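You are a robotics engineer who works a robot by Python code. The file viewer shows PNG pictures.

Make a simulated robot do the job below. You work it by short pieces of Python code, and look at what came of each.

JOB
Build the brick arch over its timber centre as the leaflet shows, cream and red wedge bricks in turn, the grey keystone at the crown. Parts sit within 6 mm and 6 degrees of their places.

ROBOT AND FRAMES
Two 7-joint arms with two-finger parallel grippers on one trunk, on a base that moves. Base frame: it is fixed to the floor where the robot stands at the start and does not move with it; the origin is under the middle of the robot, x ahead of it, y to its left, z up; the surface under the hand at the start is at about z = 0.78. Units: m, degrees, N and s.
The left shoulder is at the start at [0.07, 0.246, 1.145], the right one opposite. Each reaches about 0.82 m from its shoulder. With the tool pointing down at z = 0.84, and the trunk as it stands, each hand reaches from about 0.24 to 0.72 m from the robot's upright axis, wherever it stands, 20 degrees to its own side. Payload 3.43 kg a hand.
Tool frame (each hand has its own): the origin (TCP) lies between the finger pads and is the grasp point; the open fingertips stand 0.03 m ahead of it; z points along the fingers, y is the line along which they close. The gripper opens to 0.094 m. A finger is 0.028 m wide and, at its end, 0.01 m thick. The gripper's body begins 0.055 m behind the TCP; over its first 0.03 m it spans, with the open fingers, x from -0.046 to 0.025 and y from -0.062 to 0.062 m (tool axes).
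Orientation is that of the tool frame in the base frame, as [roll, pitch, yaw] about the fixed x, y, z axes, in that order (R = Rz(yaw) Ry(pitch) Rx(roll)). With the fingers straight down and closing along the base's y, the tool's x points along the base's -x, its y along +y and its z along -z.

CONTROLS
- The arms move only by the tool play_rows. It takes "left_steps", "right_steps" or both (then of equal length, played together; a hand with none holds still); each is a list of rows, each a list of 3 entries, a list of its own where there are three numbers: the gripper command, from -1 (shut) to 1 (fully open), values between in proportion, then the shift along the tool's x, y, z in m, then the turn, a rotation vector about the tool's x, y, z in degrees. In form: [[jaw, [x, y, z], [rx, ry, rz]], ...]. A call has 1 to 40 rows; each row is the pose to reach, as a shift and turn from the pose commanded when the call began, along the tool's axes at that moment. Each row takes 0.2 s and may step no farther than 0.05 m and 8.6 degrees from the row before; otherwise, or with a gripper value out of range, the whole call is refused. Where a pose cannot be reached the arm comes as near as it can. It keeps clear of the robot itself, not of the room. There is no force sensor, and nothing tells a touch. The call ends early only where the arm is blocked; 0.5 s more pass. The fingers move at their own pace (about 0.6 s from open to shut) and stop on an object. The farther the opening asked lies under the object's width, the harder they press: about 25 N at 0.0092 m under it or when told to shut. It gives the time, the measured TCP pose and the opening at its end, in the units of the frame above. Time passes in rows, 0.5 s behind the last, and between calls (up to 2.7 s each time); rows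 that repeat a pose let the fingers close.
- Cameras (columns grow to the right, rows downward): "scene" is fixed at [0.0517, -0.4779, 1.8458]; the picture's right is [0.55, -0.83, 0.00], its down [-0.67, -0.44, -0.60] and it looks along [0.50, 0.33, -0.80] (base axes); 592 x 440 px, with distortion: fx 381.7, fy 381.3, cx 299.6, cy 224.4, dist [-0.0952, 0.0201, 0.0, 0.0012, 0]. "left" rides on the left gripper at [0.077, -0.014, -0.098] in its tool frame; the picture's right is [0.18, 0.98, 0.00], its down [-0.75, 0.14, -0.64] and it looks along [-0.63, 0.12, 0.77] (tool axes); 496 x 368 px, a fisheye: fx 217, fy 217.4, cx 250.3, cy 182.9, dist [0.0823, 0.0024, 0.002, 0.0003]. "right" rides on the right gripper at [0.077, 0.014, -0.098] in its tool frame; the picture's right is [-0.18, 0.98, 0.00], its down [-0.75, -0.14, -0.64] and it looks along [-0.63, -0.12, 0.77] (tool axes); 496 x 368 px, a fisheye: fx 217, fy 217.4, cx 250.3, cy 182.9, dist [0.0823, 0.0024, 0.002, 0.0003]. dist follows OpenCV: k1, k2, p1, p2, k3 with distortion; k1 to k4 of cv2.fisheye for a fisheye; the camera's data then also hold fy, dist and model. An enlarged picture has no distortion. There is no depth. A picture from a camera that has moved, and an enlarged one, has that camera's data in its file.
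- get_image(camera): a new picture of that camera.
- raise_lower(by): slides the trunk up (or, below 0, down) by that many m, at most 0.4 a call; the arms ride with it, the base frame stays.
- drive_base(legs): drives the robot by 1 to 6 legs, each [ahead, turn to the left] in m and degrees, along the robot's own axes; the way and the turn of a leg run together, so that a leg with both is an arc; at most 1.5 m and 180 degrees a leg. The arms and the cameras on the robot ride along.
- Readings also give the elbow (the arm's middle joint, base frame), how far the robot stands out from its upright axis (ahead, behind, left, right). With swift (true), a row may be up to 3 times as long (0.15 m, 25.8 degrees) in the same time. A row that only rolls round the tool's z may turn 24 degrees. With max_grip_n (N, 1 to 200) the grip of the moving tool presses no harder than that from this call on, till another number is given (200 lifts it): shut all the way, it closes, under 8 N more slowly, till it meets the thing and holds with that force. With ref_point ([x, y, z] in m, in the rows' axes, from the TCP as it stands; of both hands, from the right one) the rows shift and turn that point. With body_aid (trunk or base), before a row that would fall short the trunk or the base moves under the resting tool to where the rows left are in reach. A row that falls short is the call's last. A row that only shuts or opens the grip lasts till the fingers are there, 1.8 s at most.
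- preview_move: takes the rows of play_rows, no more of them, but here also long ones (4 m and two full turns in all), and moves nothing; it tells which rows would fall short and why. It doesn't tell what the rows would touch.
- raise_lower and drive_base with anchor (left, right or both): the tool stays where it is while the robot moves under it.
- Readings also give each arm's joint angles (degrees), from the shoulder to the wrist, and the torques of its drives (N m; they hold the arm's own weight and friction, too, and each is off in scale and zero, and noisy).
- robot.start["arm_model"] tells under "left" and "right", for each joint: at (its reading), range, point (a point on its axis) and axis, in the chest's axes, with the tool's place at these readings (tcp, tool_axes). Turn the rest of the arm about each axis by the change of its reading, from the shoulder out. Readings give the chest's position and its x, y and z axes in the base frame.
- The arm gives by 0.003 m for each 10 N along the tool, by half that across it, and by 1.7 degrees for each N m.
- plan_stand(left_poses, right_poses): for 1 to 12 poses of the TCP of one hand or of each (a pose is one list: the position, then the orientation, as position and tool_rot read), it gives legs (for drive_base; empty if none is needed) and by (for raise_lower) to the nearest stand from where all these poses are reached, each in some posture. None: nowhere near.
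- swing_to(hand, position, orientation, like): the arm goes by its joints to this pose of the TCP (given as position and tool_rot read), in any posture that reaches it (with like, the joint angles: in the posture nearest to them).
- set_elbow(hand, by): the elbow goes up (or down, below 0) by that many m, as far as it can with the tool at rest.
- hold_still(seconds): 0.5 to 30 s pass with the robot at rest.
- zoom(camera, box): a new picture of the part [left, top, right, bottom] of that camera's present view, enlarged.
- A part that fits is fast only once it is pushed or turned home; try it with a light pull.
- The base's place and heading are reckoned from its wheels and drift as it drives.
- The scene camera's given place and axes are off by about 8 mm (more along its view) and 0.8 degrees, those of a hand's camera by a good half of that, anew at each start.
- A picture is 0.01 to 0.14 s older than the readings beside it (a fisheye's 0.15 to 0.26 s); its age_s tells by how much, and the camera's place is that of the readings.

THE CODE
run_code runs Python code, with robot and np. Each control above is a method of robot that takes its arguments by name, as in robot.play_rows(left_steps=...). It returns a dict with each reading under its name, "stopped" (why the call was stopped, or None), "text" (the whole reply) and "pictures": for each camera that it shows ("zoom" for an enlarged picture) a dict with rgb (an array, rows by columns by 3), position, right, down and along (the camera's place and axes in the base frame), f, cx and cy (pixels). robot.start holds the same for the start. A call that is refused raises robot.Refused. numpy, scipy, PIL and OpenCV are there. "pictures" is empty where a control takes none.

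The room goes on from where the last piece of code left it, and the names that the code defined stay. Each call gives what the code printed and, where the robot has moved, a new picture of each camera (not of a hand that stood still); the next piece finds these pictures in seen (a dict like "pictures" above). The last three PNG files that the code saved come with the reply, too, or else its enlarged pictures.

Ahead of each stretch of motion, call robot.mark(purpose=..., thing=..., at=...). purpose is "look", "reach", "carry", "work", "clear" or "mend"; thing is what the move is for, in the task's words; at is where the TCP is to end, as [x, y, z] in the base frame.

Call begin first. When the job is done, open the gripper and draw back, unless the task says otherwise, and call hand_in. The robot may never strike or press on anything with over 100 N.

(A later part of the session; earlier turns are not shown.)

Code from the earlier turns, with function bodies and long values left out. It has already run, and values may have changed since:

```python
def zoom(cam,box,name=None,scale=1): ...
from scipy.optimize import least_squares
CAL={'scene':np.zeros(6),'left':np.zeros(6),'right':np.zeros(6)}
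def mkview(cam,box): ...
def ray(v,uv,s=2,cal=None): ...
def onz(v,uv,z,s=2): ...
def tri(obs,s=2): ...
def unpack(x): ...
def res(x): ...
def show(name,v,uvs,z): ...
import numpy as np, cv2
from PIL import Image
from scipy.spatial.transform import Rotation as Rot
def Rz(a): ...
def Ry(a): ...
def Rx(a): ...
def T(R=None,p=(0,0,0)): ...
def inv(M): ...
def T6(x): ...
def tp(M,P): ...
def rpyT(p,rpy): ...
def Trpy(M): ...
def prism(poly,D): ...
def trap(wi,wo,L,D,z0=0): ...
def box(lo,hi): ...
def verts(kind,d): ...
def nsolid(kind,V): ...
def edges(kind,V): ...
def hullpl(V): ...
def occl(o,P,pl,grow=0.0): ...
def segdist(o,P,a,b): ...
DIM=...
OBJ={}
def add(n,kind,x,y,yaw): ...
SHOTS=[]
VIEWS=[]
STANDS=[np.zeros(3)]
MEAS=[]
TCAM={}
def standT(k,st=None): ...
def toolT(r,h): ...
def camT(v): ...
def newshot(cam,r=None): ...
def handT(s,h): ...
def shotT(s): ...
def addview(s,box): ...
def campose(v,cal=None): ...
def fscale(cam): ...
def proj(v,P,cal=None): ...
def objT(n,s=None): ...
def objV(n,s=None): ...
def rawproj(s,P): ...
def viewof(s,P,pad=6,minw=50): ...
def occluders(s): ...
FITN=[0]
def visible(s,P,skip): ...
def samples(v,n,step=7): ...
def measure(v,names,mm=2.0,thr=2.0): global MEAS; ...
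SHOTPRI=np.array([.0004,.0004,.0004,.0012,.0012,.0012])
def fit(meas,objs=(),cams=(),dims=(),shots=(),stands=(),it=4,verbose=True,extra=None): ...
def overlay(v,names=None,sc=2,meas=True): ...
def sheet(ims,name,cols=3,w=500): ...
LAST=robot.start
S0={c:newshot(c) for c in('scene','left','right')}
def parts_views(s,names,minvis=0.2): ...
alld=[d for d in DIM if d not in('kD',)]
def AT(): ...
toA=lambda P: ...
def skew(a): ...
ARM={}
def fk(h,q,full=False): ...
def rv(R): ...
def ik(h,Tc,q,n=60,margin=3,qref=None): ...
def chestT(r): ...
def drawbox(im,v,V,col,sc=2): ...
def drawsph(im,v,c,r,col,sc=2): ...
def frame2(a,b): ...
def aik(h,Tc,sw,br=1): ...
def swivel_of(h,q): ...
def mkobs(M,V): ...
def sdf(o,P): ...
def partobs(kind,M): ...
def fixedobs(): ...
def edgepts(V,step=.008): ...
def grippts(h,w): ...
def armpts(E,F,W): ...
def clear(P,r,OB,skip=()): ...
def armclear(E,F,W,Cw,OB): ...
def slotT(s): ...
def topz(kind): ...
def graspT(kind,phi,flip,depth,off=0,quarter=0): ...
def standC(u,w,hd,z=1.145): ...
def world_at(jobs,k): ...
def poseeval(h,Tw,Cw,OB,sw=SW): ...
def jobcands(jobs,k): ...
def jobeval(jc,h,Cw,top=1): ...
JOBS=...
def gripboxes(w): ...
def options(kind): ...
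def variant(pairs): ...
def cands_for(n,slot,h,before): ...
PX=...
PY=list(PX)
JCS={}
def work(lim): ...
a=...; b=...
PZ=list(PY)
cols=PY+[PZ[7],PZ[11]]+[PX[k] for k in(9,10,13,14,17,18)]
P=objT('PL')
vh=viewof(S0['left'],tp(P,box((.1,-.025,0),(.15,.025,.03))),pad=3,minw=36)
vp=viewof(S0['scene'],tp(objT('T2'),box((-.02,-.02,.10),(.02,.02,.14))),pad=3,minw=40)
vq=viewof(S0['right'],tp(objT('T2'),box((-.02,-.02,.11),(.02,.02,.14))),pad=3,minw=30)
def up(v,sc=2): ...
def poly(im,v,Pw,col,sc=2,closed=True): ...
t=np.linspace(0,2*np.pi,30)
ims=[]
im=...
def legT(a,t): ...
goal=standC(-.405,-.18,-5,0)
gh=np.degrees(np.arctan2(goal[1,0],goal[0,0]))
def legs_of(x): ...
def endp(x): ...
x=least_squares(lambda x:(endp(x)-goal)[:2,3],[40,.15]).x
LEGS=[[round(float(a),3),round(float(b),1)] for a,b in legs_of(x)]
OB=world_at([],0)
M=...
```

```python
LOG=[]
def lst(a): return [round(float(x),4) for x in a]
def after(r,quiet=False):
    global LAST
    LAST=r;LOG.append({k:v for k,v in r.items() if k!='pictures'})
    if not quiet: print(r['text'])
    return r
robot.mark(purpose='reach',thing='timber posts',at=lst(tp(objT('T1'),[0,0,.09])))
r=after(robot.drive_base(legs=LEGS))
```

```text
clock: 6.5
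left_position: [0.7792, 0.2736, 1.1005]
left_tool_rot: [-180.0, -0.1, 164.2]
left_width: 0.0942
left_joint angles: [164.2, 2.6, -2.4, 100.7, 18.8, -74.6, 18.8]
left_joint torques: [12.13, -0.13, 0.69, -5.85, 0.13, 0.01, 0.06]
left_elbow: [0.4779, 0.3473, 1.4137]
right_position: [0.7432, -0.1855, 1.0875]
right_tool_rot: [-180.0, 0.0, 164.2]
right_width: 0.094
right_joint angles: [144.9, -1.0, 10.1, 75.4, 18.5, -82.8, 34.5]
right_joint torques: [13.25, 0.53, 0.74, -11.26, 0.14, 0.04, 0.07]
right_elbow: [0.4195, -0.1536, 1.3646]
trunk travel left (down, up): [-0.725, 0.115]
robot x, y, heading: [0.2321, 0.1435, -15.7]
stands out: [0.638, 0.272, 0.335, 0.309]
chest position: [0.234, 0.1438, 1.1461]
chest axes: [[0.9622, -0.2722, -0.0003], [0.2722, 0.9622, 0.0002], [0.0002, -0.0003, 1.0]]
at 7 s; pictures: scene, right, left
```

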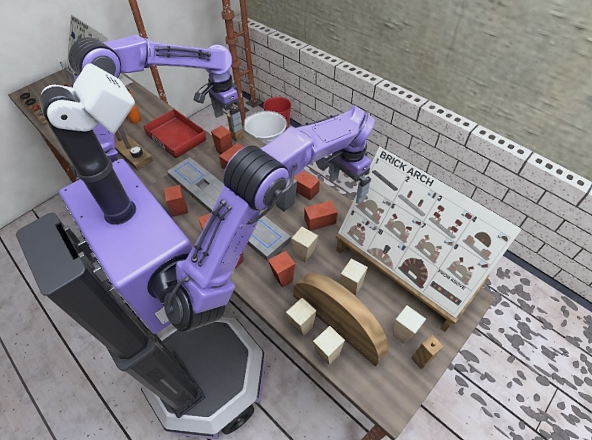

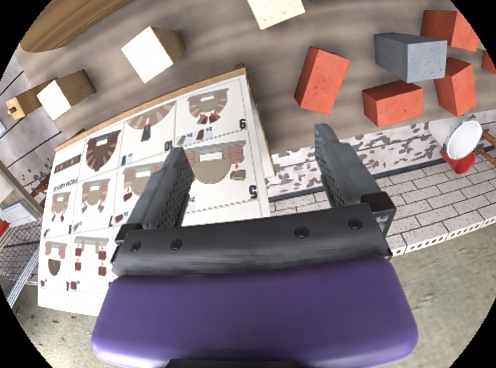

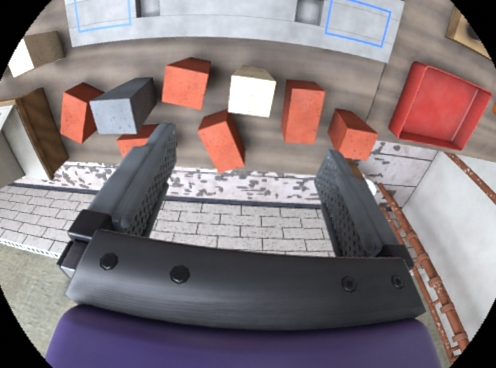

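```python
STANDS.append(np.zeros(3))
for h in('left','right'): print(inv(toolT(LAST,h))@camT(seen[h]))
S1={c:newshot(c) for c in('scene','left','right')}
V1=[]
for c in S1: V1+=parts_views(S1[c],[n for n in OBJ if c!='scene' or n in('K','P2','P3','P4','PL','R4','C2')],.3)
hv=[v for v in V1 if v['cam']!='scene']
for mm in(12,6,3):
    for v in hv: measure(v,[v['for']],mm)
    fit([m for m in MEAS if VIEWS[m['v']] ['shot'] in(S1['left']['id'],S1['right']['id']) and m['o']!='P4'],stands=[1],it=3);print(STANDS[1])
for mm in(4,2,1.5):
    for v in V1: measure(v,[v['for']],mm)
    fit(MEAS,objs=list(OBJ),cams=list(CAL),dims=alld+['kD'],stands=[1],shots=[s['id'] for s in SHOTS if s['cam']!='scene'],it=2)
print({k:round(float(v),4) for k,v in DIM.items()});print(CAL,STANDS,[fit.sd(CAL[c]) for c in CAL])
for s in SHOTS: print(s['cam'],s['e'])
for n,o in OBJ.items(): print(n,o['q'][:2],np.degrees(o['q'][2]).round(1),sum(len(m['t']) for m in MEAS if m['o']==n))
sheet([overlay(v,[v['for']]) for v in V1 if v['for'] in('K','P4','P1')],'a.png',4,450)
```

```text
[[ 0.1838 -0.7509 -0.6343  0.0776]
 [ 0.983   0.1411  0.1178 -0.0151]
 [ 0.001  -0.6452  0.764  -0.0987]
 [ 0.      0.      0.      1.    ]]
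[[-0.1842 -0.7539 -0.6306  0.0778]
 [ 0.9829 -0.1404 -0.1194  0.0146]
 [ 0.0015 -0.6418  0.7669 -0.0987]
 [ 0.      0.      0.      1.    ]]
n 2113 median mm 0.559 inl 0.46
[-0.0075  0.006  -0.0139]
n 2478 median mm 0.586 inl 0.46
[-0.0075  0.0055 -0.0135]
n 2489 median mm 0.578 inl 0.46
[-0.0075  0.0055 -0.0136]
n 9531 median mm 0.117 inl 0.96
n 9553 median mm 0.118 inl 0.96
n 9555 median mm 0.118 inl 0.96
{'wi': 0.0377, 'wo': 0.0623, 'Lw': 0.0992, 'D': 0.0555, 'kwi': 0.0374, 'kwo': 0.0698, 'kL': 0.1294, 'kD': 0.0555, 'Lp': 0.0997, 'Hp': 0.064, 'a': 0.0395, 'h': 0.1195, 'cR': 0.1588, 'cs': 0.0298, 'cH': 0.1589, 'ct': 0.0436, 'PL': 0.5716, 'PW': 0.1103, 'PH': 0.0298, 'hx': 0.1262, 'ha': 0.0415, 'hb': 0.0417, 'bx': 0.2108, 'ba': 0.1044, 'bb': 0.0604, 'ZT': 0.7789, 'hd': 0.02}
{'scene': array([ 0.0024, -0.0058,  0.0026,  0.0023, -0.0007,  0.0116]), 'left': array([ 0.0008, -0.0035,  0.0094,  0.0034, -0.0019,  0.0052]), 'right': array([-0.0011,  0.0011, -0.0108,  0.0047,  0.0032, -0.0035])} [array([0., 0., 0.]), array([-0.0078,  0.0042, -0.0121])] [array([0.0034, 0.0026, 0.0074, 0.0003, 0.002 , 0.0026]), array([0.0031, 0.0026, 0.0045, 0.0009, 0.0023, 0.0026]), array([0.0027, 0.0025, 0.0044, 0.0009, 0.0023, 0.0026])]
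scene [0. 0. 0. 0. 0. 0.]
left [ 0.0002 -0.      0.001   0.0001  0.0009  0.0004]
right [-0.0001  0.      0.0006  0.0007  0.0005  0.0003]
scene [0. 0. 0. 0. 0. 0.]
left [-0.0002  0.     -0.0009 -0.0001 -0.0008 -0.0002]
right [ 0.0002 -0.     -0.0006 -0.0008 -0.0003 -0.0004]
R1 [0.5521 0.3745] 50.6 281
R2 [0.5261 0.184 ] 60.1 271
R3 [0.4939 0.0741] -8.2 315
R4 [ 0.5266 -0.1008] -24.8 464
R5 [0.7705 0.1749] 67.6 571
R6 [0.8937 0.4457] 77.0 446
C1 [0.7972 0.2692] 75.4 512
C2 [ 0.6412 -0.1103] 87.9 649
C3 [ 0.6172 -0.2967] -0.8 543
C4 [ 0.5645 -0.4987] 80.9 381
C5 [ 0.4248 -0.2354] -12.7 187
C6 [ 0.3942 -0.3414] -14.6 251
P1 [0.853  0.3551] -8.5 507
P2 [0.9001 0.204 ] 11.9 514
T1 [0.9862 0.4525] -12.8 209
T2 [ 0.5179 -0.5748] -22.4 208
K [0.7836 0.0633] 79.9 449
CT [ 0.484  -0.3227] 79.3 505
PL [0.6587 0.2476] 79.3 1730
P4 [0.8861 0.0675] -5.2 13
P3 [ 0.7864 -0.0824] -38.8 549
at 7 s; pictures: a.png
```

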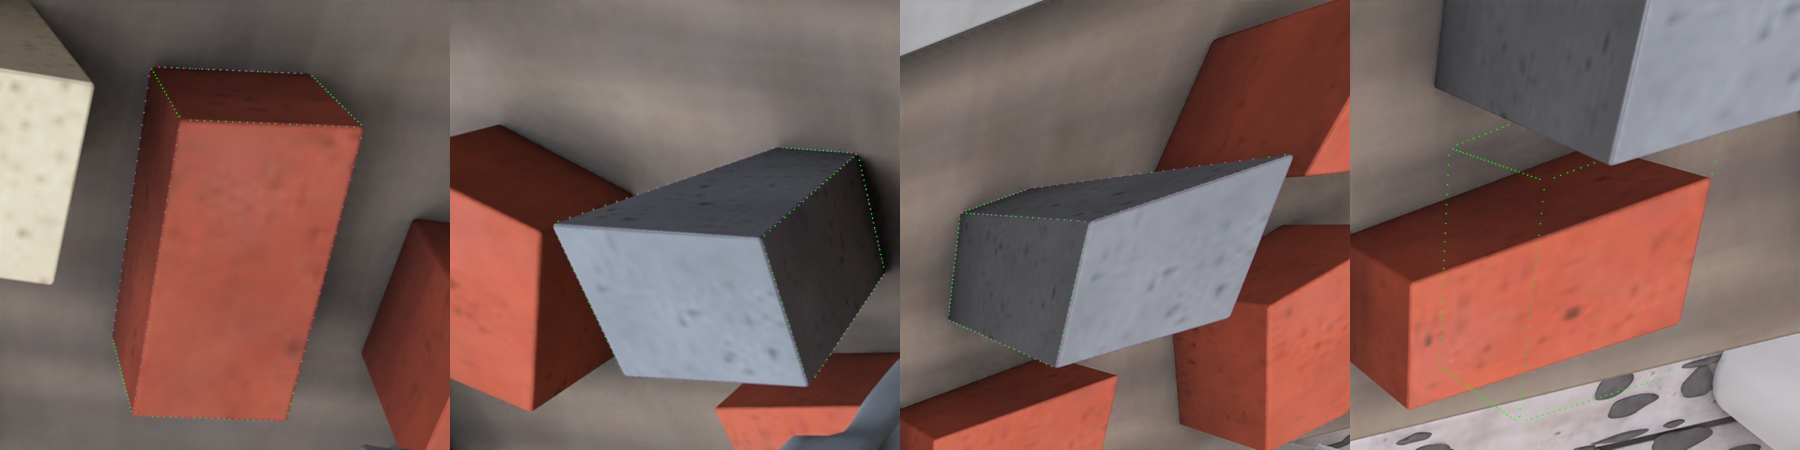

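```python
cen=(a+b)[:2]/2 if False else np.array([.889,.0956])+np.array([-.098,-.995])*.05
OBJ['P4']['q'][:]=[cen[0],cen[1],np.radians(84.4)];FITN[0]+=1
MEAS[:]=[m for m in MEAS if m['o']!='P4']
vv=[]
for c in S1: vv+=parts_views(S1[c],['P4'],.1)
for mm in(5,3,1.5):
    for v in vv: measure(v,['P4'],mm)
    fit([m for m in MEAS if m['o']=='P4'],objs=['P4'])
print(OBJ['P4']['q'],toA(objT('P4')[:3,3]))
V1=[v for v in V1 if v['for']!='P4']+vv
TC_S={h:[] for h in('left','right')}
for s in SHOTS:
    if s['cam']!='scene':
        h=s['cam'];TC_S[h].append(inv(toolT(s['r'],h))@s['Tn'])
        Mf=chestT(s['r'])@fk(h,np.radians(s['r'][h+'_joint angles']));print(h,'cam in reading',TC_S[h][-1][:3,3],'cam in fk',(inv(Mf)@s['Tn'])[:3,3],s['Tn'][2,:])
def nomTCAM(h):
    sg=-1 if h=='left' else 1
    Ms=TC_S[h];return T(Rot.from_matrix([M[:3,:3] for M in Ms]).mean().as_matrix(),(.077,sg*.014,-.098))
for h in TCAM: TCAM[h]=nomTCAM(h)
for s in SHOTS:
    if s['cam']!='scene': s['tool'][s['cam']]=s['Tn']@inv(TCAM[s['cam']]);s['e'][:]=0
HS=lambda:[s['id'] for s in SHOTS if s['cam']!='scene' and any(VIEWS[m['v']]['shot']==s['id'] for m in MEAS)]
fit(MEAS,objs=list(OBJ),cams=list(CAL),dims=alld+['kD'],stands=[1],shots=HS(),it=3)
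for s in SHOTS: print(s['cam'],s['e'])
print(CAL,STANDS,DIM['ZT'])
sheet([overlay(v,[v['for']]) for v in vv],'a.png',4,450)
```

```text
n 223 median mm 0.115 inl 0.98
n 222 median mm 0.127 inl 0.99
n 222 median mm 0.128 inl 1.00
[0.8826 0.0456 1.4718] [ 0.2576 -0.1568  0.7789]
left cam in reading [ 0.0771 -0.0141 -0.0964] cam in fk [ 0.0772 -0.0136 -0.0967] [ 0.0016  0.6428 -0.766   1.1986]
right cam in reading [ 0.0767  0.015  -0.0975] cam in fk [ 0.0769  0.0159 -0.0983] [-0.0006  0.6414 -0.7672  1.1861]
left cam in reading [ 0.0776 -0.0151 -0.0987] cam in fk [ 0.0775 -0.0148 -0.0963] [-0.0007  0.6438 -0.7652  1.1993]
right cam in reading [ 0.0778  0.0146 -0.0987] cam in fk [ 0.0774  0.0149 -0.0975] [-0.0015  0.6418 -0.7669  1.1862]
n 9764 median mm 0.119 inl 0.96
scene [0. 0. 0. 0. 0. 0.]
left [ 0.     -0.0003 -0.0002  0.0012 -0.0008  0.0006]
right [ 0.      0.0003 -0.      0.0003  0.0005 -0.0004]
scene [0. 0. 0. 0. 0. 0.]
left [ 0.      0.0003  0.0003 -0.0012  0.001  -0.0005]
right [-0.     -0.0003 -0.     -0.0003 -0.0004  0.0003]
{'scene': array([ 0.0023, -0.0063,  0.0024,  0.0022, -0.0008,  0.0116]), 'left': array([ 0.0008, -0.0039,  0.0097,  0.0047, -0.0008,  0.0058]), 'right': array([-0.0011,  0.0012, -0.0107,  0.0046,  0.0025, -0.0033])} [array([0., 0., 0.]), array([-0.0072,  0.0043, -0.0116])] 0.7797928770224262
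at 7 s; pictures: a.png
```

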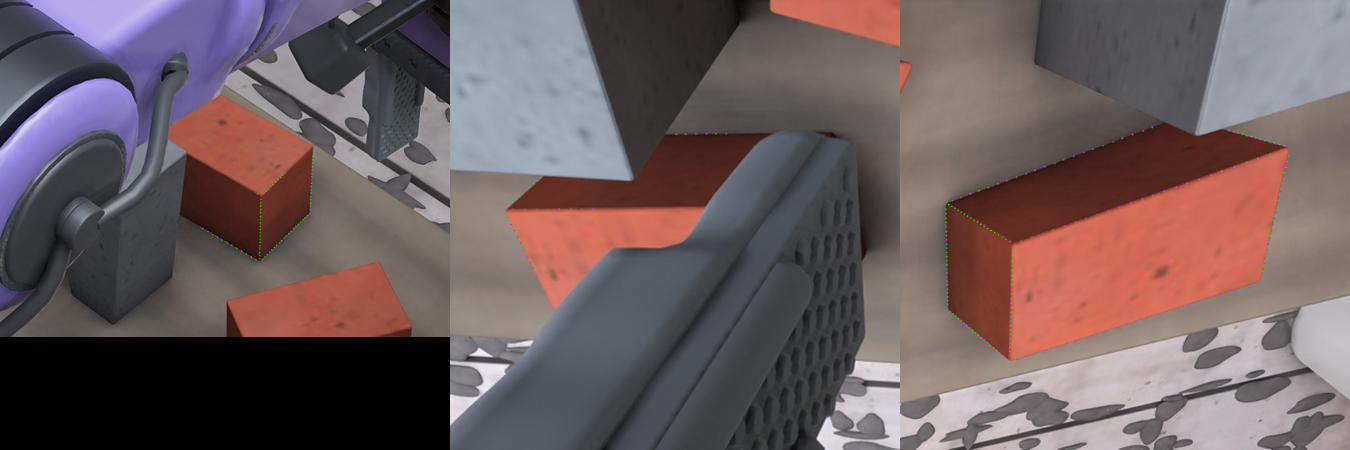

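```python
lib6=r'''
def mixT(A,B,t): return T(A[:3,:3]@cv2.Rodrigues(rv(A[:3,:3].T@B[:3,:3])*t)[0],A[:3,3]*(1-t)+B[:3,3]*t)
def dT(A,B): return np.linalg.norm(A[:3,3]-B[:3,3]),np.degrees(np.linalg.norm(rv(A[:3,:3].T@B[:3,:3])))
def sh(M,d): M=M.copy();M[:3,3]+=d;return M
def shA(M,u=0,w=0,z=0): return sh(M,AT()[:3,:3]@[u,w,z])
def curS(): return standT(len(STANDS)-1)
def curC(): return curS()@chestT(LAST)
def dense(W,blend):
    # polyline with rounded corners; returns poses and waypoint parameter
    L=[max(dT(W[i],W[i+1])[0],1e-6) for i in range(len(W)-1)];P=[];U=[]
    f=lambda i,k:min(.5 if 0<k<len(W)-2 else .85,(blend[i] if hasattr(blend,'__len__') else blend)/L[k])
    for k in range(len(W)-1):
        a=f(k,k) if k>0 else 0;b=1-f(k+1,k) if k<len(W)-2 else 1
        for t in np.linspace(a,max(a,b),25): P.append(mixT(W[k],W[k+1],t));U.append(k+t)
        if k<len(W)-2:
            c=f(k+1,k+1);A=mixT(W[k],W[k+1],b);B=mixT(W[k+1],W[k+2],c)
            for t in np.linspace(0,1,25)[1:-1]: P.append(mixT(mixT(A,W[k+1],t),mixT(W[k+1],B,t),t));U.append(k+b+(1-b+c)*t)
    return P,np.array(U)
def timed(W,blend=.06,v=.22,w=40,v0=.05,v1=.03,acc=.35,n=None,slow0=0,slow1=0):
    P,U=dense(W,blend);d=np.array([dT(P[i],P[i+1]) for i in range(len(P)-1)]);s=np.maximum(d[:,0],d[:,1]*v/w)+1e-9;S=np.r_[0,np.cumsum(s)]
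    g=np.linspace(0,S[-1],400);m=(g[1:]+g[:-1])/2
    vel=np.minimum(v,np.minimum(np.sqrt(v0**2+2*acc*np.maximum(0,m-slow0)),np.sqrt(v1**2+2*acc*np.maximum(0,S[-1]-m-slow1))));t=np.r_[0,np.cumsum(np.diff(g)/vel)]
    n=max(n or 1,int(np.ceil(t[-1]/.2)));out=[];uu=[]
    for x in np.interp(np.interp(np.arange(1,n+1)*t[-1]/n,t,g),S,np.arange(len(P))):
        i=min(int(x),len(P)-2);out.append(mixT(P[i],P[i+1],x-i));uu.append(U[i])
    return out,np.array(uu)
def jaw(w): return float(np.clip(w/.047-1,-1,1))
def seg(W,w0,w1=None,span=(.15,.7),**k):
    P,U=timed(W,**k);w1=w0 if w1 is None else w1;t=np.clip((np.arange(1,len(P)+1)/len(P)-span[0])/(span[1]-span[0]),0,1)
    ws=w0+(w1-w0)*t
    if 0<abs(w1-w0):
        last=w0
        for i in range(len(ws)):
            if (abs(ws[i]-last)<.004 or 0<abs(ws[i]-w1)<.004) and t[i]<1: ws[i]=last
            last=ws[i]
    return [(M,x) for M,x in zip(P,ws)]
def torows(h,rows):
    Ci=inv(CMD[h]);out=[]
    for M,w in rows:
        D=Ci@M;out.append([round(jaw(w),4),[round(float(x),5) for x in D[:3,3]],[round(float(x),3) for x in np.degrees(Rot.from_matrix(D[:3,:3]).as_rotvec())]])
    return out
def simq(h,rows,q=None,Cw=None):
    q=np.radians(LAST[h+'_joint angles']) if q is None else q;Cw=curC() if Cw is None else Cw;Q=[];E=[]
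    for M,w in rows:
        q,e=ik(h,inv(Cw)@M,q,margin=4);Q.append(q);E.append(e)
    return np.array(Q),np.array(E)
def check(h,rows,OB,held=None,hw=None,skip=(),q=None,Cw=None,verbose=True,heldskip=()):
    Cw=curC() if Cw is None else Cw;Q,E=simq(h,rows,q,Cw);lim=ARM[h]['lim'];out=[]
    for (M,w),qq,e in zip(rows,Q,E):
        _,AX,PT=fk(h,qq,True);Pa,ra=armpts(PT[3][None],PT[4][None],PT[5][None]);ca=clear(tp(Cw,Pa[0]),ra,OB)
        P,r=grippts(h,max(w,hw or 0));cg=clear(tp(M,P),r,OB,skip);ch=(9,None)
        if held is not None and w<.02: ch=clear(tp(M@held[1],edgepts(verts(held[0],DIM),.01)),np.zeros(1),OB,tuple(skip)+tuple(heldskip))
        out.append((ca,cg,ch))
    if verbose:
        mg=np.degrees(np.minimum(Q-lim[:,0],lim[:,1]-Q));i,j=np.unravel_index(mg.argmin(),mg.shape)
        print(h,len(rows),'rows; ikerr %.4f; margin %.0f (j%d row %d); q4min %.0f; maxdq %.0f; swivel'%(E.max(),mg.min(),j+1,i,np.degrees(Q[:,3].min()),np.degrees(np.abs(np.diff(Q,axis=0)).max()) if len(Q)>1 else 0),np.degrees([swivel_of(h,x) for x in Q[::max(1,len(Q)//5)]]).round(),'qend',np.degrees(Q[-1]).round())
        for k,nm in enumerate(('arm','hand','held')):
            v=[o[k][0] for o in out];i=int(np.argmin(v))
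            if v[i]<5: print('  ',nm,'min %.4f %s row %d |'%(v[i],out[i][k][1],i),' '.join('%d'%min(99,x*1000) for x in v))
    return Q
def play(left=None,right=None,quiet=True,preview=False,**kw):
    R={h:list(r) for h,r in(('left',left),('right',right)) if r};n=max(len(r) for r in R.values())
    for h in R: R[h]+= [R[h][-1]]*(n-len(R[h]))
    args={h+'_steps':torows(h,R[h]) for h in R}
    if preview: print(robot.preview_move(**args)['text']);return
    r=robot.play_rows(**args,**kw);prev=LAST;after(r,quiet);PLAYS.append(dict(prev={k:v for k,v in prev.items() if k!='pictures'},rows=R,after=LOG[-1],S=curS()))
    for h in R: CMD[h]=R[h][-1][0].copy();CW[h]=R[h][-1][1]
    if r['stopped'] or 'short' in r['text'].split('clock')[0] or not r['text'].startswith('clock'): print('!!',r['stopped'],r['text'])
    for h in R: report(h)
    return r
def report(h):
    M=curS()@toolT(LAST,h);q=np.radians(LAST[h+'_joint angles']);Ai=inv(AT())[:3,:3]
    print(h,'t',LAST['clock'],'at',toA(M[:3,3]),'off mm',(1000*Ai@(M[:3,3]-CMD[h][:3,3])).round(1),'deg',np.degrees(Ai@rv(M[:3,:3]@CMD[h][:3,:3].T)).round(2),'w',LAST[h+'_width'],'q',np.degrees(q).round(),'sw %.0f'%np.degrees(swivel_of(h,q)),'chest z',LAST['chest position'][2])
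def addview(s,box):
    v=mkview(s['cam'],box);v['shot']=s['id'];v['id']=len(VIEWS);VIEWS.append(v);return v
def newshot(cam,r=None):
    r=r or LAST
    s=dict(cam=cam,r={k:v for k,v in r.items() if k!='pictures'},stand=len(STANDS)-1,e=np.zeros(6),id=len(SHOTS),objs=[n for n in OBJ if not OBJ[n].get('gone')])
    s['tool']={h:toolT(r,h) for h in('left','right')}
    p=robot.get_image(camera=cam)['pictures'][cam];s['Tn']=camT(p);s['raw']=p['rgb']
    if cam!='scene':
        TC_S[cam].append(inv(s['tool'][cam])@s['Tn']);s['tool'][cam]=mixT(s['tool'][cam],s['Tn']@inv(TCAM[cam]),.6)
    SHOTS.append(s);return s
def mark(purpose,thing,M): robot.mark(purpose=purpose,thing=thing,at=lst((inv(curS())@M)[:3,3]))
'''
open('lib6.py','w').write(lib6);exec(lib6)
PLAYS=[];CW={'left':.094,'right':.094}
CMD={}
for h in('left','right'):
    M=mixT(toolT(LAST,h),S1[h]['tool'][h],.5);M[:3,:3]=Rz(-15.8)@Ry(180);CMD[h]=curS()@M
print(toA(curC()[:3,3]),np.degrees(rv((inv(AT())@curC())[:3,:3])))
def options(kind):
    if kind=='post': return [(p,f,.025,0,qt,s) for p in(-40,-30,-20,-10,0,10,20,30,40) for f in(0,1) for qt in(0,1) for s in(0,1,2,3)]
    if kind=='pier': return [(p,f,.01,0,0,s) for p in(-45,-30,-15,0,15,30,45) for f in(0,1) for s in(0,2)]
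    if kind=='centre': return [(p,f,.035,0,0,s) for p in(-30,-15,0,15,30) for f in(0,1) for s in(0,2)]
    return [(p,f,dp,.008*np.sin(np.radians(p))*2,0,s) for p in(-45,-30,-15,0,15,30,45) for f in(0,1) for dp in(.025,) for s in(0,2)]
def showopts(Pl,k,top=6,Cw=None):
    print(Pl[k],'q now',LAST[Pl[k][2]+'_joint angles'])
    for r in jobeval(jobcands(Pl,k),Pl[k][2],curC() if Cw is None else Cw,top):
        if r[3] is None: continue
        G=graspT(OBJ[Pl[k][0]]['kind'],*r[1][:5]);Ai=inv(AT());a=Ai@objT(Pl[k][0])@G;b=Ai@slotT(Pl[k][1])@T(Rz(90*r[1][5]))@G
        print(' %.2f'%r[0],tuple(round(float(x),3) for x in r[1]),'rot',r[4],'cl %.3f %s %.3f %s'%(r[5]+r[6]))
        for i,M in((r[2],a),(r[3],b)): print('      x',M[:3,0].round(2),'z',M[:3,2].round(2),'q',i['q'],'sw',i['sw'],'mg',i['mg'],'ac',i['ac'],'d',i['d'])
for k in(0,1): showopts(PY,k,5)
showopts(PY,5,3)
```

```text
[-0.4036 -0.1804  1.1461] [ 0.0133  0.0158 -5.7311]
('T1', 'TL', 'left') q now [164.2, 2.6, -2.4, 100.7, 18.8, -74.6, 18.8]
 0.73 (-40.0, 0.0, 0.025, 0.0, 0.0, 2.0) rot 88 cl 0.006 R6 0.042 PL
      x [-0.77  0.03 -0.64] z [ 0.64 -0.02 -0.77] q [122.  33.  -8.  75.  62. -14. -83.] sw 10.0 mg 48.0 ac 0.136 d 0.53
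      x [ 0.    0.77 -0.64] z [-0.   -0.64 -0.77] q [ 143.   25.  -29.  116.   60.  -62. -142.] sw 0.0 mg 27.0 ac 0.199 d 0.382
 0.73 (-40.0, 1.0, 0.025, 0.0, 0.0, 2.0) rot 88 cl 0.008 R6 0.042 PL
      x [ 0.77 -0.03  0.64] z [ 0.64 -0.02 -0.77] q [122.  33.  -8.  75.  62. -14.  97.] sw 10.0 mg 48.0 ac 0.136 d 0.53
      x [-0.   -0.77  0.64] z [-0.   -0.64 -0.77] q [143.  25. -29. 116.  60. -62.  38.] sw 0.0 mg 27.0 ac 0.199 d 0.382
 0.65 (-30.0, 0.0, 0.025, 0.0, 0.0, 2.0) rot 88 cl 0.009 T1 0.041 PL
      x [-0.87  0.03 -0.5 ] z [ 0.5  -0.02 -0.87] q [120.  31.  -6.  68.  18. -24. -33.] sw 10.0 mg 50.0 ac 0.149 d 0.55
      x [ 0.    0.87 -0.5 ] z [-0.   -0.5  -0.87] q [ 146.   20.  -27.  120.   54.  -50. -140.] sw 0.0 mg 24.0 ac 0.2 d 0.363
 0.65 (-30.0, 1.0, 0.025, 0.0, 0.0, 2.0) rot 88 cl 0.009 T1 0.041 PL
      x [ 0.87 -0.03  0.5 ] z [ 0.5  -0.02 -0.87] q [120.  31.  -6.  68.  18. -24. 147.] sw 10.0 mg 25.0 ac 0.149 d 0.55
      x [-0.   -0.87  0.5 ] z [-0.   -0.5  -0.87] q [146.  20. -27. 120.  54. -50.  40.] sw 0.0 mg 24.0 ac 0.2 d 0.363
 0.58 (-30.0, 1.0, 0.025, 0.0, 0.0, 1.0) rot 178 cl 0.009 T1 0.041 PL
      x [ 0.87 -0.03  0.5 ] z [ 0.5  -0.02 -0.87] q [120.  31.  -6.  68.  18. -24. 147.] sw 10.0 mg 25.0 ac 0.149 d 0.55
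      x [-0.87  0.    0.5 ] z [-0.5   0.   -0.87] q [137.  19.  -6. 107.   2. -70.  22.] sw 10.0 mg 33.0 ac 0.2 d 0.422
('T2', 'TR', 'right') q now [144.9, -1.0, 10.1, 75.4, 18.5, -82.8, 34.5]
 0.69 (-10.0, 0.0, 0.025, 0.0, 0.0, 0.0) rot 102 cl 0.009 T2 0.042 PL
      x [-0.96  0.2  -0.17] z [ 0.17 -0.04 -0.98] q [134.  42. -21.  76.   6. -44. -24.] sw 10.0 mg 36.0 ac 0.153 d 0.529
      x [-0.   -0.98 -0.17] z [ 0.    0.17 -0.98] q [107.   3.  62.  98. -56. -62.   6.] sw 60.0 mg 26.0 ac 0.2 d 0.457
 0.68 (-20.0, 0.0, 0.025, 0.0, 0.0, 0.0) rot 102 cl 0.009 T2 0.041 PL
      x [-0.92  0.19 -0.34] z [ 0.33 -0.07 -0.94] q [139.  42. -26.  84.  16. -30. -42.] sw 10.0 mg 31.0 ac 0.146 d 0.506
      x [-0.   -0.94 -0.34] z [ 0.    0.34 -0.94] q [114.   4.  54. 102. -50. -40.  -8.] sw 50.0 mg 27.0 ac 0.2 d 0.44
 0.68 (-30.0, 0.0, 0.025, 0.0, 0.0, 0.0) rot 102 cl 0.009 T2 0.041 PL
      x [-0.85  0.17 -0.5 ] z [ 0.49 -0.1  -0.87] q [142.  44. -30.  89.  44. -21. -76.] sw 10.0 mg 28.0 ac 0.134 d 0.486
      x [-0.   -0.87 -0.5 ] z [ 0.    0.5  -0.87] q [120.   2.  45. 105. -29. -21. -37.] sw 40.0 mg 25.0 ac 0.175 d 0.428
 0.68 (-30.0, 1.0, 0.025, 0.0, 0.0, 0.0) rot 102 cl 0.009 T2 0.041 PL
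      x [ 0.85 -0.17  0.5 ] z [ 0.49 -0.1  -0.87] q [142.  44. -30.  89.  44. -21. 104.] sw 10.0 mg 28.0 ac 0.134 d 0.486
      x [0.   0.87 0.5 ] z [ 0.    0.5  -0.87] q [120.   2.  45. 105. -29. -21. 143.] sw 40.0 mg 25.0 ac 0.175 d 0.428
 0.66 (-10.0, 0.0, 0.025, 0.0, 1.0, 3.0) rot 12 cl 0.009 T2 0.042 PL
      x [-0.2  -0.96 -0.17] z [ 0.04  0.17 -0.98] q [ 122.   45.  -13.   58.   17.  -72. -108.] sw 10.0 mg 48.0 ac 0.147 d 0.574
      x [-0.   -0.98 -0.17] z [ 0.    0.17 -0.98] q [107.   3.  62.  98. -56. -62.   6.] sw 60.0 mg 26.0 ac 0.2 d 0.457
('P4', 'PR2', 'left') q now [164.2, 2.6, -2.4, 100.7, 18.8, -74.6, 18.8]
 0.78 (30.0, 0.0, 0.01, 0.0, 0.0, 0.0) rot 5 cl 0.008 K 0.023 P3
      x [ 0.08 -0.86  0.5 ] z [ 0.04 -0.5  -0.87] q [101.   3.  19.  50.  28. -54. 106.] sw 20.0 mg 26.0 ac 0.099 d 0.59
      x [-0.   -0.87  0.5 ] z [-0.   -0.5  -0.87] q [143.   5.  28. 121.  34. -18.  91.] sw 20.0 mg 23.0 ac 0.2 d 0.359
 0.78 (30.0, 1.0, 0.01, 0.0, 0.0, 0.0) rot 5 cl 0.008 K 0.023 P3
      x [-0.08  0.86 -0.5 ] z [ 0.04 -0.5  -0.87] q [101.   3.  19.  50.  28. -54. -74.] sw 20.0 mg 26.0 ac 0.099 d 0.59
      x [ 0.    0.87 -0.5 ] z [-0.   -0.5  -0.87] q [143.   5.  28. 121.  34. -18. -89.] sw 20.0 mg 23.0 ac 0.2 d 0.359
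 0.62 (45.0, 0.0, 0.01, 0.0, 0.0, 0.0) rot 5 cl 0.008 K 0.024 P3
      x [ 0.06 -0.7   0.71] z [ 0.06 -0.7  -0.71] q [100.   2.   9.  51.  63. -59.  84.] sw 10.0 mg 25.0 ac 0.09 d 0.589
      x [-0.   -0.71  0.71] z [-0.   -0.71 -0.71] q [143.  -1.  18. 124.  95. -37.  40.] sw 10.0 mg 20.0 ac 0.157 d 0.348
at 7 s; pictures: none, as the robot has not moved
```

```python
def back(M,d): return M@T(p=(0,0,-d))
GR={}
GR['T1']=graspT('post',-20,0,.025);GR['T2']=graspT('post',-20,0,.025)
OB=world_at([],0)
gl=objT('T1')@GR['T1'];gr=objT('T2')@GR['T2']
rr=seg([CMD['right'],shA(back(gr,.17),w=.05,z=.02),back(gr,.085)],.094,.07,blend=.12)
rl=seg([CMD['left'],shA(back(gl,.15),w=-.02),back(gl,.085)],.094,.07,blend=.12,n=len(rr))
check('left',rl,OB);check('right',rr,OB);play(left=rl,right=rr,preview=True)
```

```text
left 14 rows; ikerr 0.0000; margin 6 (j1 row 0); q4min 72; maxdq 4; swivel [ 2.  4.  6.  8. 11. 13. 13.] qend [133.  30.  -9.  72.   5. -44. -11.]
   arm min 0.3196 PL row 13 | 99 99 99 99 99 99 99 99 99 99 99 99 99 99
   hand min 0.0294 T1 row 13 | 99 99 99 99 99 99 99 99 98 79 60 44 34 29
right 14 rows; ikerr 0.0001; margin 4 (j1 row 5); q4min 79; maxdq 18; swivel [ 5.  7. 11.  2.  1.  6.  8.] qend [154.  34. -37.  93.  20. -37. -42.]
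   arm min 0.1889 leaflet row 0 | 99 99 99 99 99 99 99 99 99 99 99 99 99 99
   hand min 0.0294 T2 row 13 | 56 60 73 88 99 99 99 86 77 73 72 58 37 29
every row is in reach
at 7 s; pictures: scene
```

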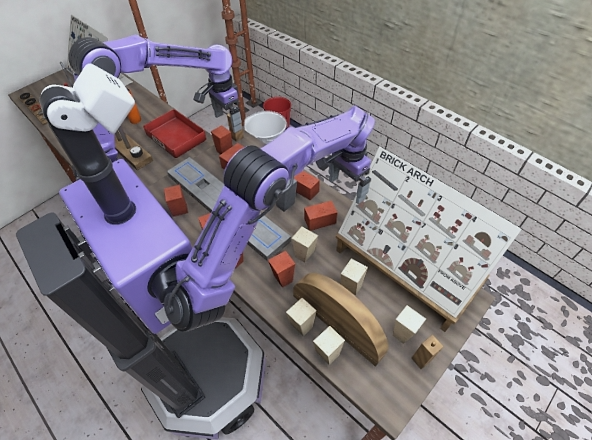

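```python
mark('reach','timber posts',gl)
r=play(left=rl,right=rr,quiet=False)
```

```text
clock: 10.0
left_position: [0.9598, 0.4651, 0.9543]
left_tool_rot: [-179.9, 19.7, 168.0]
left_width: 0.0699
left_joint angles: [132.8, 29.9, -8.8, 71.4, 5.1, -44.1, -11.0]
left_joint torques: [15.15, -7.16, 2.62, -5.57, 0.28, 0.2, 0.07]
left_elbow: [0.6042, 0.4506, 1.2951]
right_position: [0.5036, -0.5606, 0.9537]
right_tool_rot: [-180.0, 20.1, 158.4]
right_width: 0.0703
right_joint angles: [154.4, 34.3, -37.1, 92.8, 19.5, -36.7, -42.0]
right_joint torques: [8.08, -7.81, 1.78, -9.99, 0.13, 0.35, 0.08]
right_elbow: [0.2993, -0.3147, 1.3416]
left joints allow a turn about the tool's z of: [190.0, -210.0]
right joints allow a turn about the tool's z of: [240.0, -160.0]
trunk travel left (down, up): [-0.725, 0.115]
robot x, y, heading: [0.2321, 0.1435, -15.7]
stands out: [0.637, 0.272, 0.558, 0.658]
chest position: [0.2336, 0.1441, 1.1464]
chest axes: [[0.9623, -0.2721, 0.0002], [0.2721, 0.9623, 0.0001], [-0.0002, 0.0, 1.0]]
left t 10.0 at [0.2549 0.2628 0.9543] off mm [ 0.5 -0.4  0.2] deg [-0.08  0.3   0.1 ] w 0.0699 q [133.  30.  -9.  71.   5. -44. -11.] sw 13 chest z 1.1464
right t 10.0 at [-0.015  -0.8268  0.9537] off mm [-1.4  1.2 -0.4] deg [-0.02 -0.1   0.1 ] w 0.0703 q [154.  34. -37.  93.  20. -37. -42.] sw 8 chest z 1.1464
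at 10 s; pictures: scene, right, left
```

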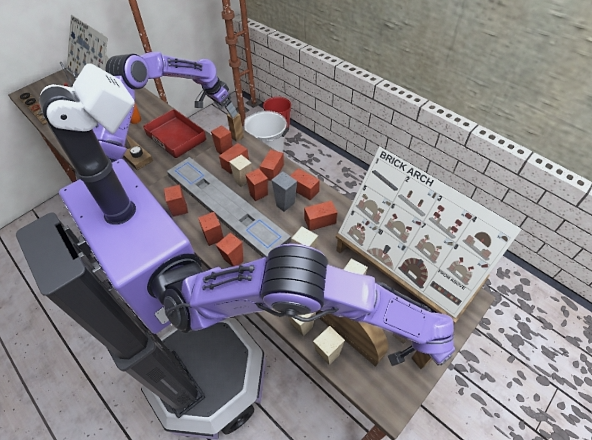

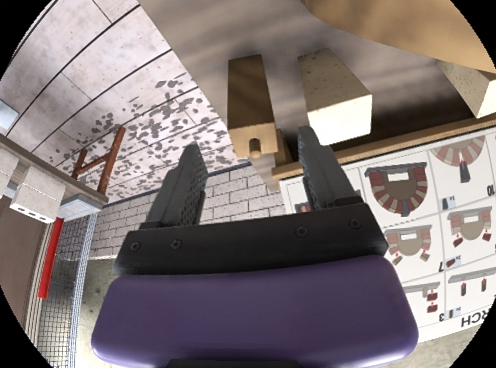

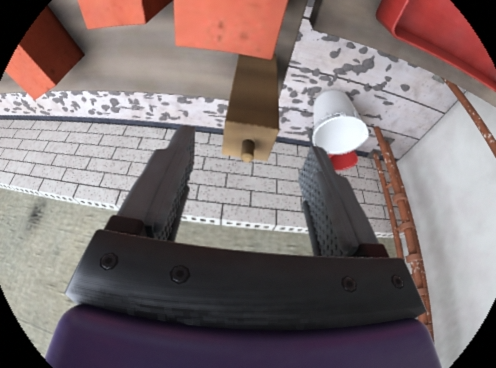

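```python
def look(cam,names,minvis=.3):
    s=newshot(cam);return s,parts_views(s,names,minvis)
def mof(views): ids={v['id'] for v in views};return [m for m in MEAS if m['v'] in ids]
def lockon(s,views,mms=(6,3,1.5),objs=(),loose=10):
    global SHOTPRI
    keep=SHOTPRI.copy();SHOTPRI=keep*loose
    for mm in mms:
        for v in views: measure(v,[v['for']],mm)
        fit(mof(views),shots=[s['id']],objs=objs,it=3,verbose=mm==mms[-1])
    SHOTPRI=keep;print(s['cam'],'e',s['e']*[1000,1000,1000,57.3,57.3,57.3])
sl,vl=look('left',['T1','R6','P1','P2','C1'],.2);sr,vr=look('right',['T2','C4','C3','CT'],.2)
lockon(sl,vl);lockon(sr,vr)
ss,vs=look('scene',['PL','R1','R2','R3','R5','K','P2','P3','P4','T1','R6'])
for v in vs: measure(v,[v['for']],2)
def bigfit(it=3,dims=None):
    names=sorted({m['o'] for m in MEAS})
    fit(MEAS,objs=names,cams=list(CAL),dims=(alld+['kD']) if dims is None else dims,stands=list(range(1,len(STANDS))),shots=HS(),it=it)
    for c in CAL: print(c,(CAL[c]*[1000,1000,1000,57.3,57.3,57.3]).round(2),(fit.sd(CAL[c])*[1000,1000,1000,57.3,57.3,57.3]).round(2))
    print('stands',STANDS[1:],'ZT',DIM['ZT'],'PL',OBJ['PL']['q'],DIM['PL'])
SHOTPRI=np.array([.0004,.0004,.0004,.0015,.0015,.0015])
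oldS=curS();bigfit()
for s in SHOTS:
    if s['cam']!='scene': print(s['cam'],(s['e']*[1000,1000,1000,57.3,57.3,57.3]).round(2))
sheet([overlay(v,[v['for']]) for v in vl+vr],'a.png',5,380)
```

```text
n 365 median mm 0.087 inl 0.96
left e [-0.7826 -0.4381  1.1011  0.0358 -0.0488  0.1442]
n 400 median mm 0.186 inl 0.96
right e [-0.7049 -0.7312 -0.3619 -0.0443 -0.0441  0.0506]
n 12049 median mm 0.118 inl 0.97
scene [ 2.26 -5.52  5.26  0.12 -0.07  0.65] [2.04 1.56 1.76 0.01 0.05 0.07]
left [ 1.04 -5.32 11.53  0.28 -0.04  0.33] [2.3  1.18 1.1  0.06 0.07 0.07]
right [-0.42  0.05 -9.03  0.26  0.16 -0.19] [2.4  1.11 1.17 0.05 0.07 0.07]
stands [array([-0.0075,  0.0045, -0.0119])] ZT 0.7779847391874235 PL [0.6585 0.2478 1.3839] 0.570800248279867
left [-0.1  -0.24 -0.39  0.07 -0.06  0.01]
right [ 0.12  0.23  0.14  0.03  0.03 -0.03]
left [-0.01  0.44  0.12 -0.07  0.06 -0.07]
right [ 0.1  -0.09  0.1  -0.01 -0.01 -0.01]
left [ 0.13 -0.2   0.32 -0.    0.01  0.07]
right [-0.2  -0.14 -0.26 -0.03 -0.01  0.03]
at 10 s; pictures: a.png
```

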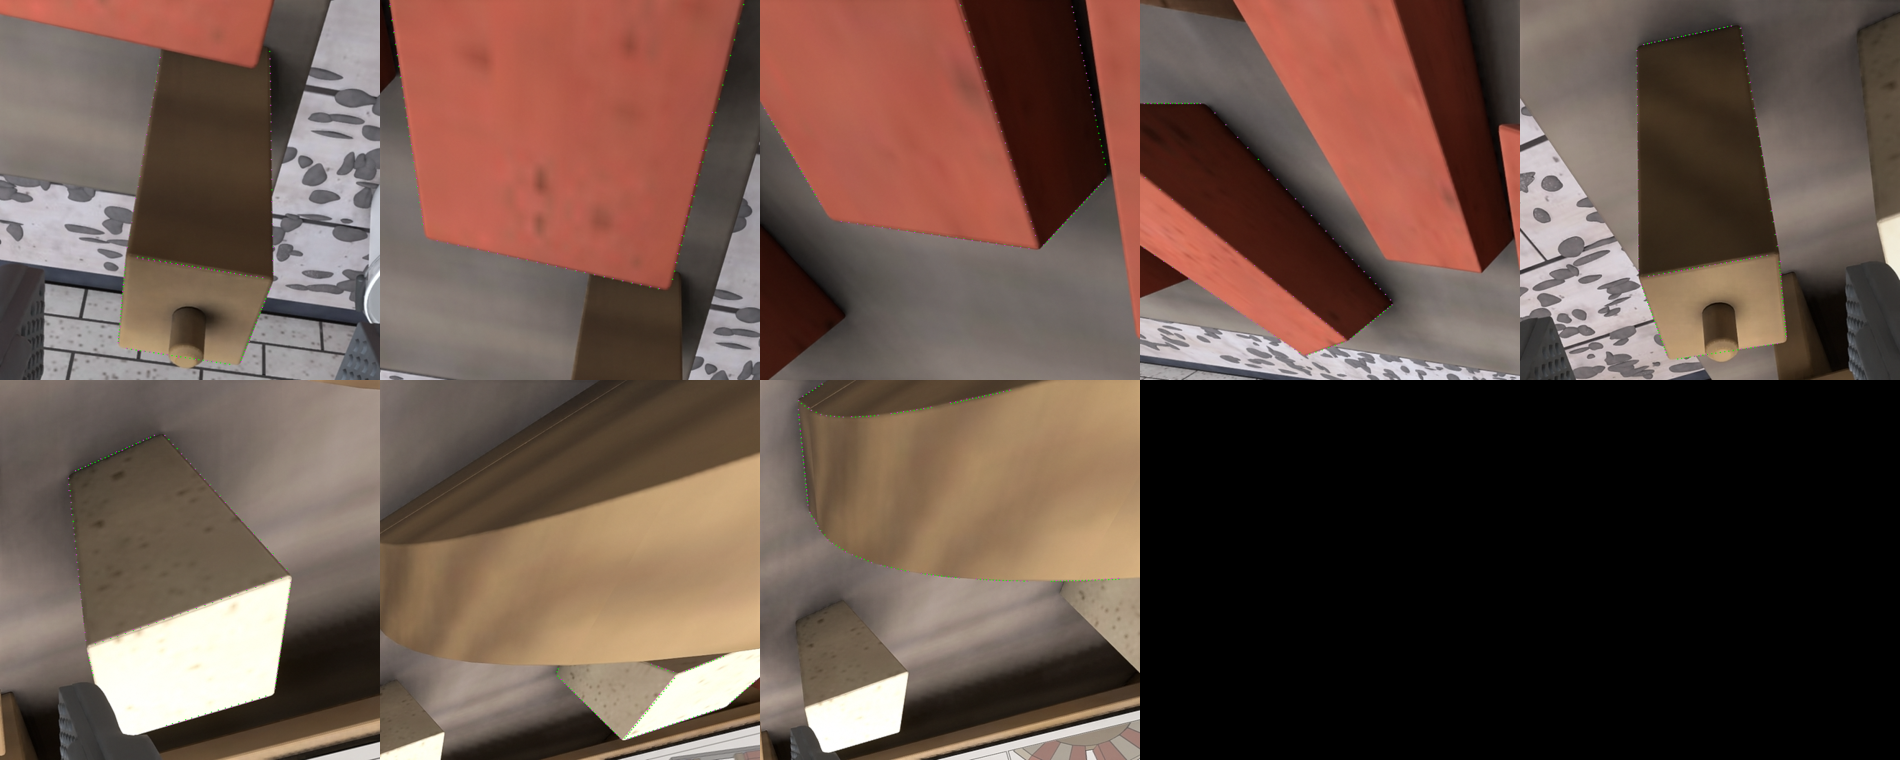

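```python
def restand(oldS):
    D=curS()@inv(oldS)
    for h in CMD: CMD[h]=D@CMD[h]
restand(oldS)
ims=[];FV={}
for s in(sl,sr):
    h=s['cam'];H=handT(s,h);w=s['r'][h+'_width']
    for sg in(-1,1):
        v=viewof(s,tp(H,[[.014,sg*w/2,.03],[-.014,sg*w/2,.03],[.014,sg*(w/2+.01),.01]]),pad=8);im=up(v);FV[h,sg]=v
        poly(im,v,tp(H,[[.014,sg*w/2,-.03],[.014,sg*w/2,.03],[-.014,sg*w/2,.03],[-.014,sg*w/2,-.03]]),(0,255,0),closed=False)
        poly(im,v,tp(H,[[.014,sg*w/2,.03],[.014,sg*(w/2+.01),.03],[.014,sg*(w/2+.01),0]]),(255,255,0),closed=False)
        ims.append(im)
sheet(ims,'a.png',2,700)
```

```text
at 10 s; pictures: a.png
```

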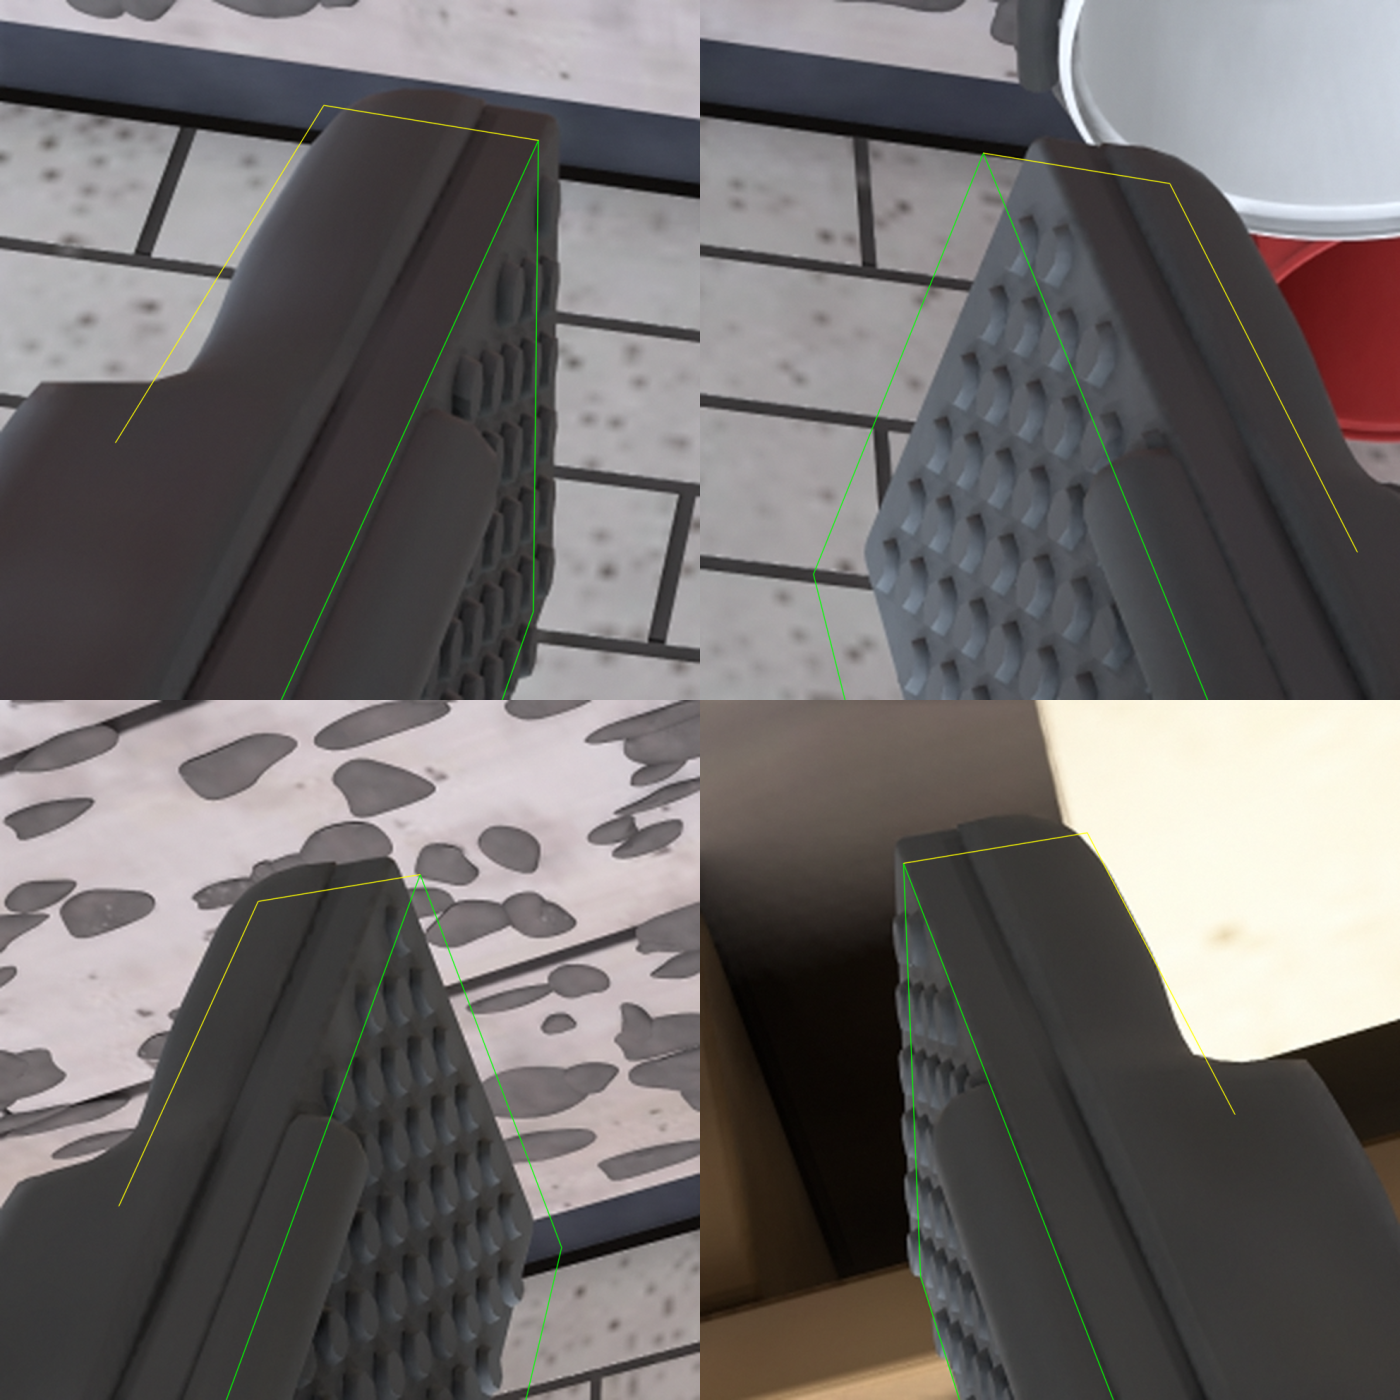

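```python
FOBS=[('left',-1,0,(555,117)),('left',1,0,(337,137)),('right',-1,0,(397,155)),('right',1,0,(195,138)),
('left',-1,1,(484,100)),('left',1,1,(400,144)),('right',-1,1,(334,163)),('right',1,1,(258,124)),('left',1,2,(164,552)),('right',-1,2,(533,520))]
DIM.update(gx=.014,gy=.0006,gz=.03,gy1=.004,gx1=.014)
def fingres():
    r=[]
    for h,sg,k,uv in FOBS:
        v=FV[h,sg];s=SHOTS[v['shot']];w=.0701/2
        P=[[DIM['gx'],sg*(w+DIM['gy']),DIM['gz']],[DIM['gx1'],sg*(w+DIM['gy1']),DIM['gz']],[-DIM['gx'],sg*(w+DIM['gy']),DIM['gz']]][k]
        r+=list((proj(v,tp(handT(s,h),P))[0]-((np.array(uv)+.5)*496/700-.5))/4)
    return np.r_[r,(DIM['gx']-.014)/.0005,(DIM['gx1']-.014)/.0007,(DIM['gz']-.03)/.0007,(DIM['gy']-.0006)/.001]
def bigfit(it=3,dims=None):
    oldS=curS();names=sorted({m['o'] for m in MEAS})
    fit(MEAS,objs=names,cams=list(CAL),dims=((alld+['kD']) if dims is None else dims)+['gx','gy','gz','gy1','gx1'],stands=list(range(1,len(STANDS))),shots=HS(),it=it,extra=fingres)
    for c in CAL: print(c,(CAL[c]*[1000,1000,1000,57.3,57.3,57.3]).round(2),(fit.sd(CAL[c])*[1000,1000,1000,57.3,57.3,57.3]).round(2))
    print('stands',STANDS[1:],'ZT',DIM['ZT'],'PL',OBJ['PL']['q'],DIM['PL']);restand(oldS)
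bigfit();print(fingres().round(1),[DIM[k] for k in ['gx','gy','gz','gy1','gx1']])
for s in SHOTS:
    if s['cam']!='scene': print(s['cam'],(s['e']*[1000,1000,1000,57.3,57.3,57.3]).round(2))
for s,n in((sl,'T1'),(sr,'T2')):
    h=s['cam'];print(h,'hand - cmd',(handT(s,h)[:3,3]-CMD[h][:3,3])*1000,np.degrees(rv(handT(s,h)[:3,:3]@CMD[h][:3,:3].T)),'grasp in hand',(inv(handT(s,h))@objT(n)@GR[n])[:3,3])
```

```text
n 12049 median mm 0.118 inl 0.96
scene [ 3.36 -6.86  8.34  0.12 -0.08  0.63] [0.85 0.53 0.88 0.01 0.04 0.05]
left [-0.76 -4.28 12.7   0.28 -0.04  0.32] [0.18 0.43 0.92 0.06 0.06 0.05]
right [ 0.53  1.33 -7.79  0.25  0.17 -0.19] [0.21 0.44 0.96 0.05 0.05 0.05]
stands [array([-0.0077,  0.0049, -0.0115])] ZT 0.7788803631018584 PL [0.6598 0.247  1.3844] 0.5693950437099635
[ 0.1 -0.1 -0.5 -0.1 -0.7  0.   0.7  0.1 -0.1  0.  -0.1 -0.1  0.5 -0.4  0.5  0.1 -0.5 -0.1  0.3  0.5 -0.8 -0.2 -0.  -0.1] [np.float64(0.013613534624165433), np.float64(0.0005298768390439627), np.float64(0.029979555613747346), np.float64(0.0038985843250579602), np.float64(0.013841931553273944)]
left [-0.12  0.25 -0.5   0.06 -0.06 -0.01]
right [ 0.16 -0.25  0.11  0.04  0.04 -0.05]
left [-0.11  0.81 -0.01 -0.08  0.05 -0.06]
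right [ 0.25 -0.7   0.07  0.01 -0.   -0.  ]
left [ 0.31 -0.43  0.36 -0.    0.02  0.08]
right [-0.27  0.36 -0.01 -0.03 -0.02  0.04]
left hand - cmd [-0.6614 -0.9762 -0.6693] [-0.0564  0.3635  0.0143] grasp in hand [-0.0018  0.0001  0.0857]
right hand - cmd [-1.1586  1.216   0.2905] [ 0.0599 -0.1371  0.0663] grasp in hand [-0.0028  0.0017  0.0874]
at 10 s; pictures: none, as the robot has not moved
```

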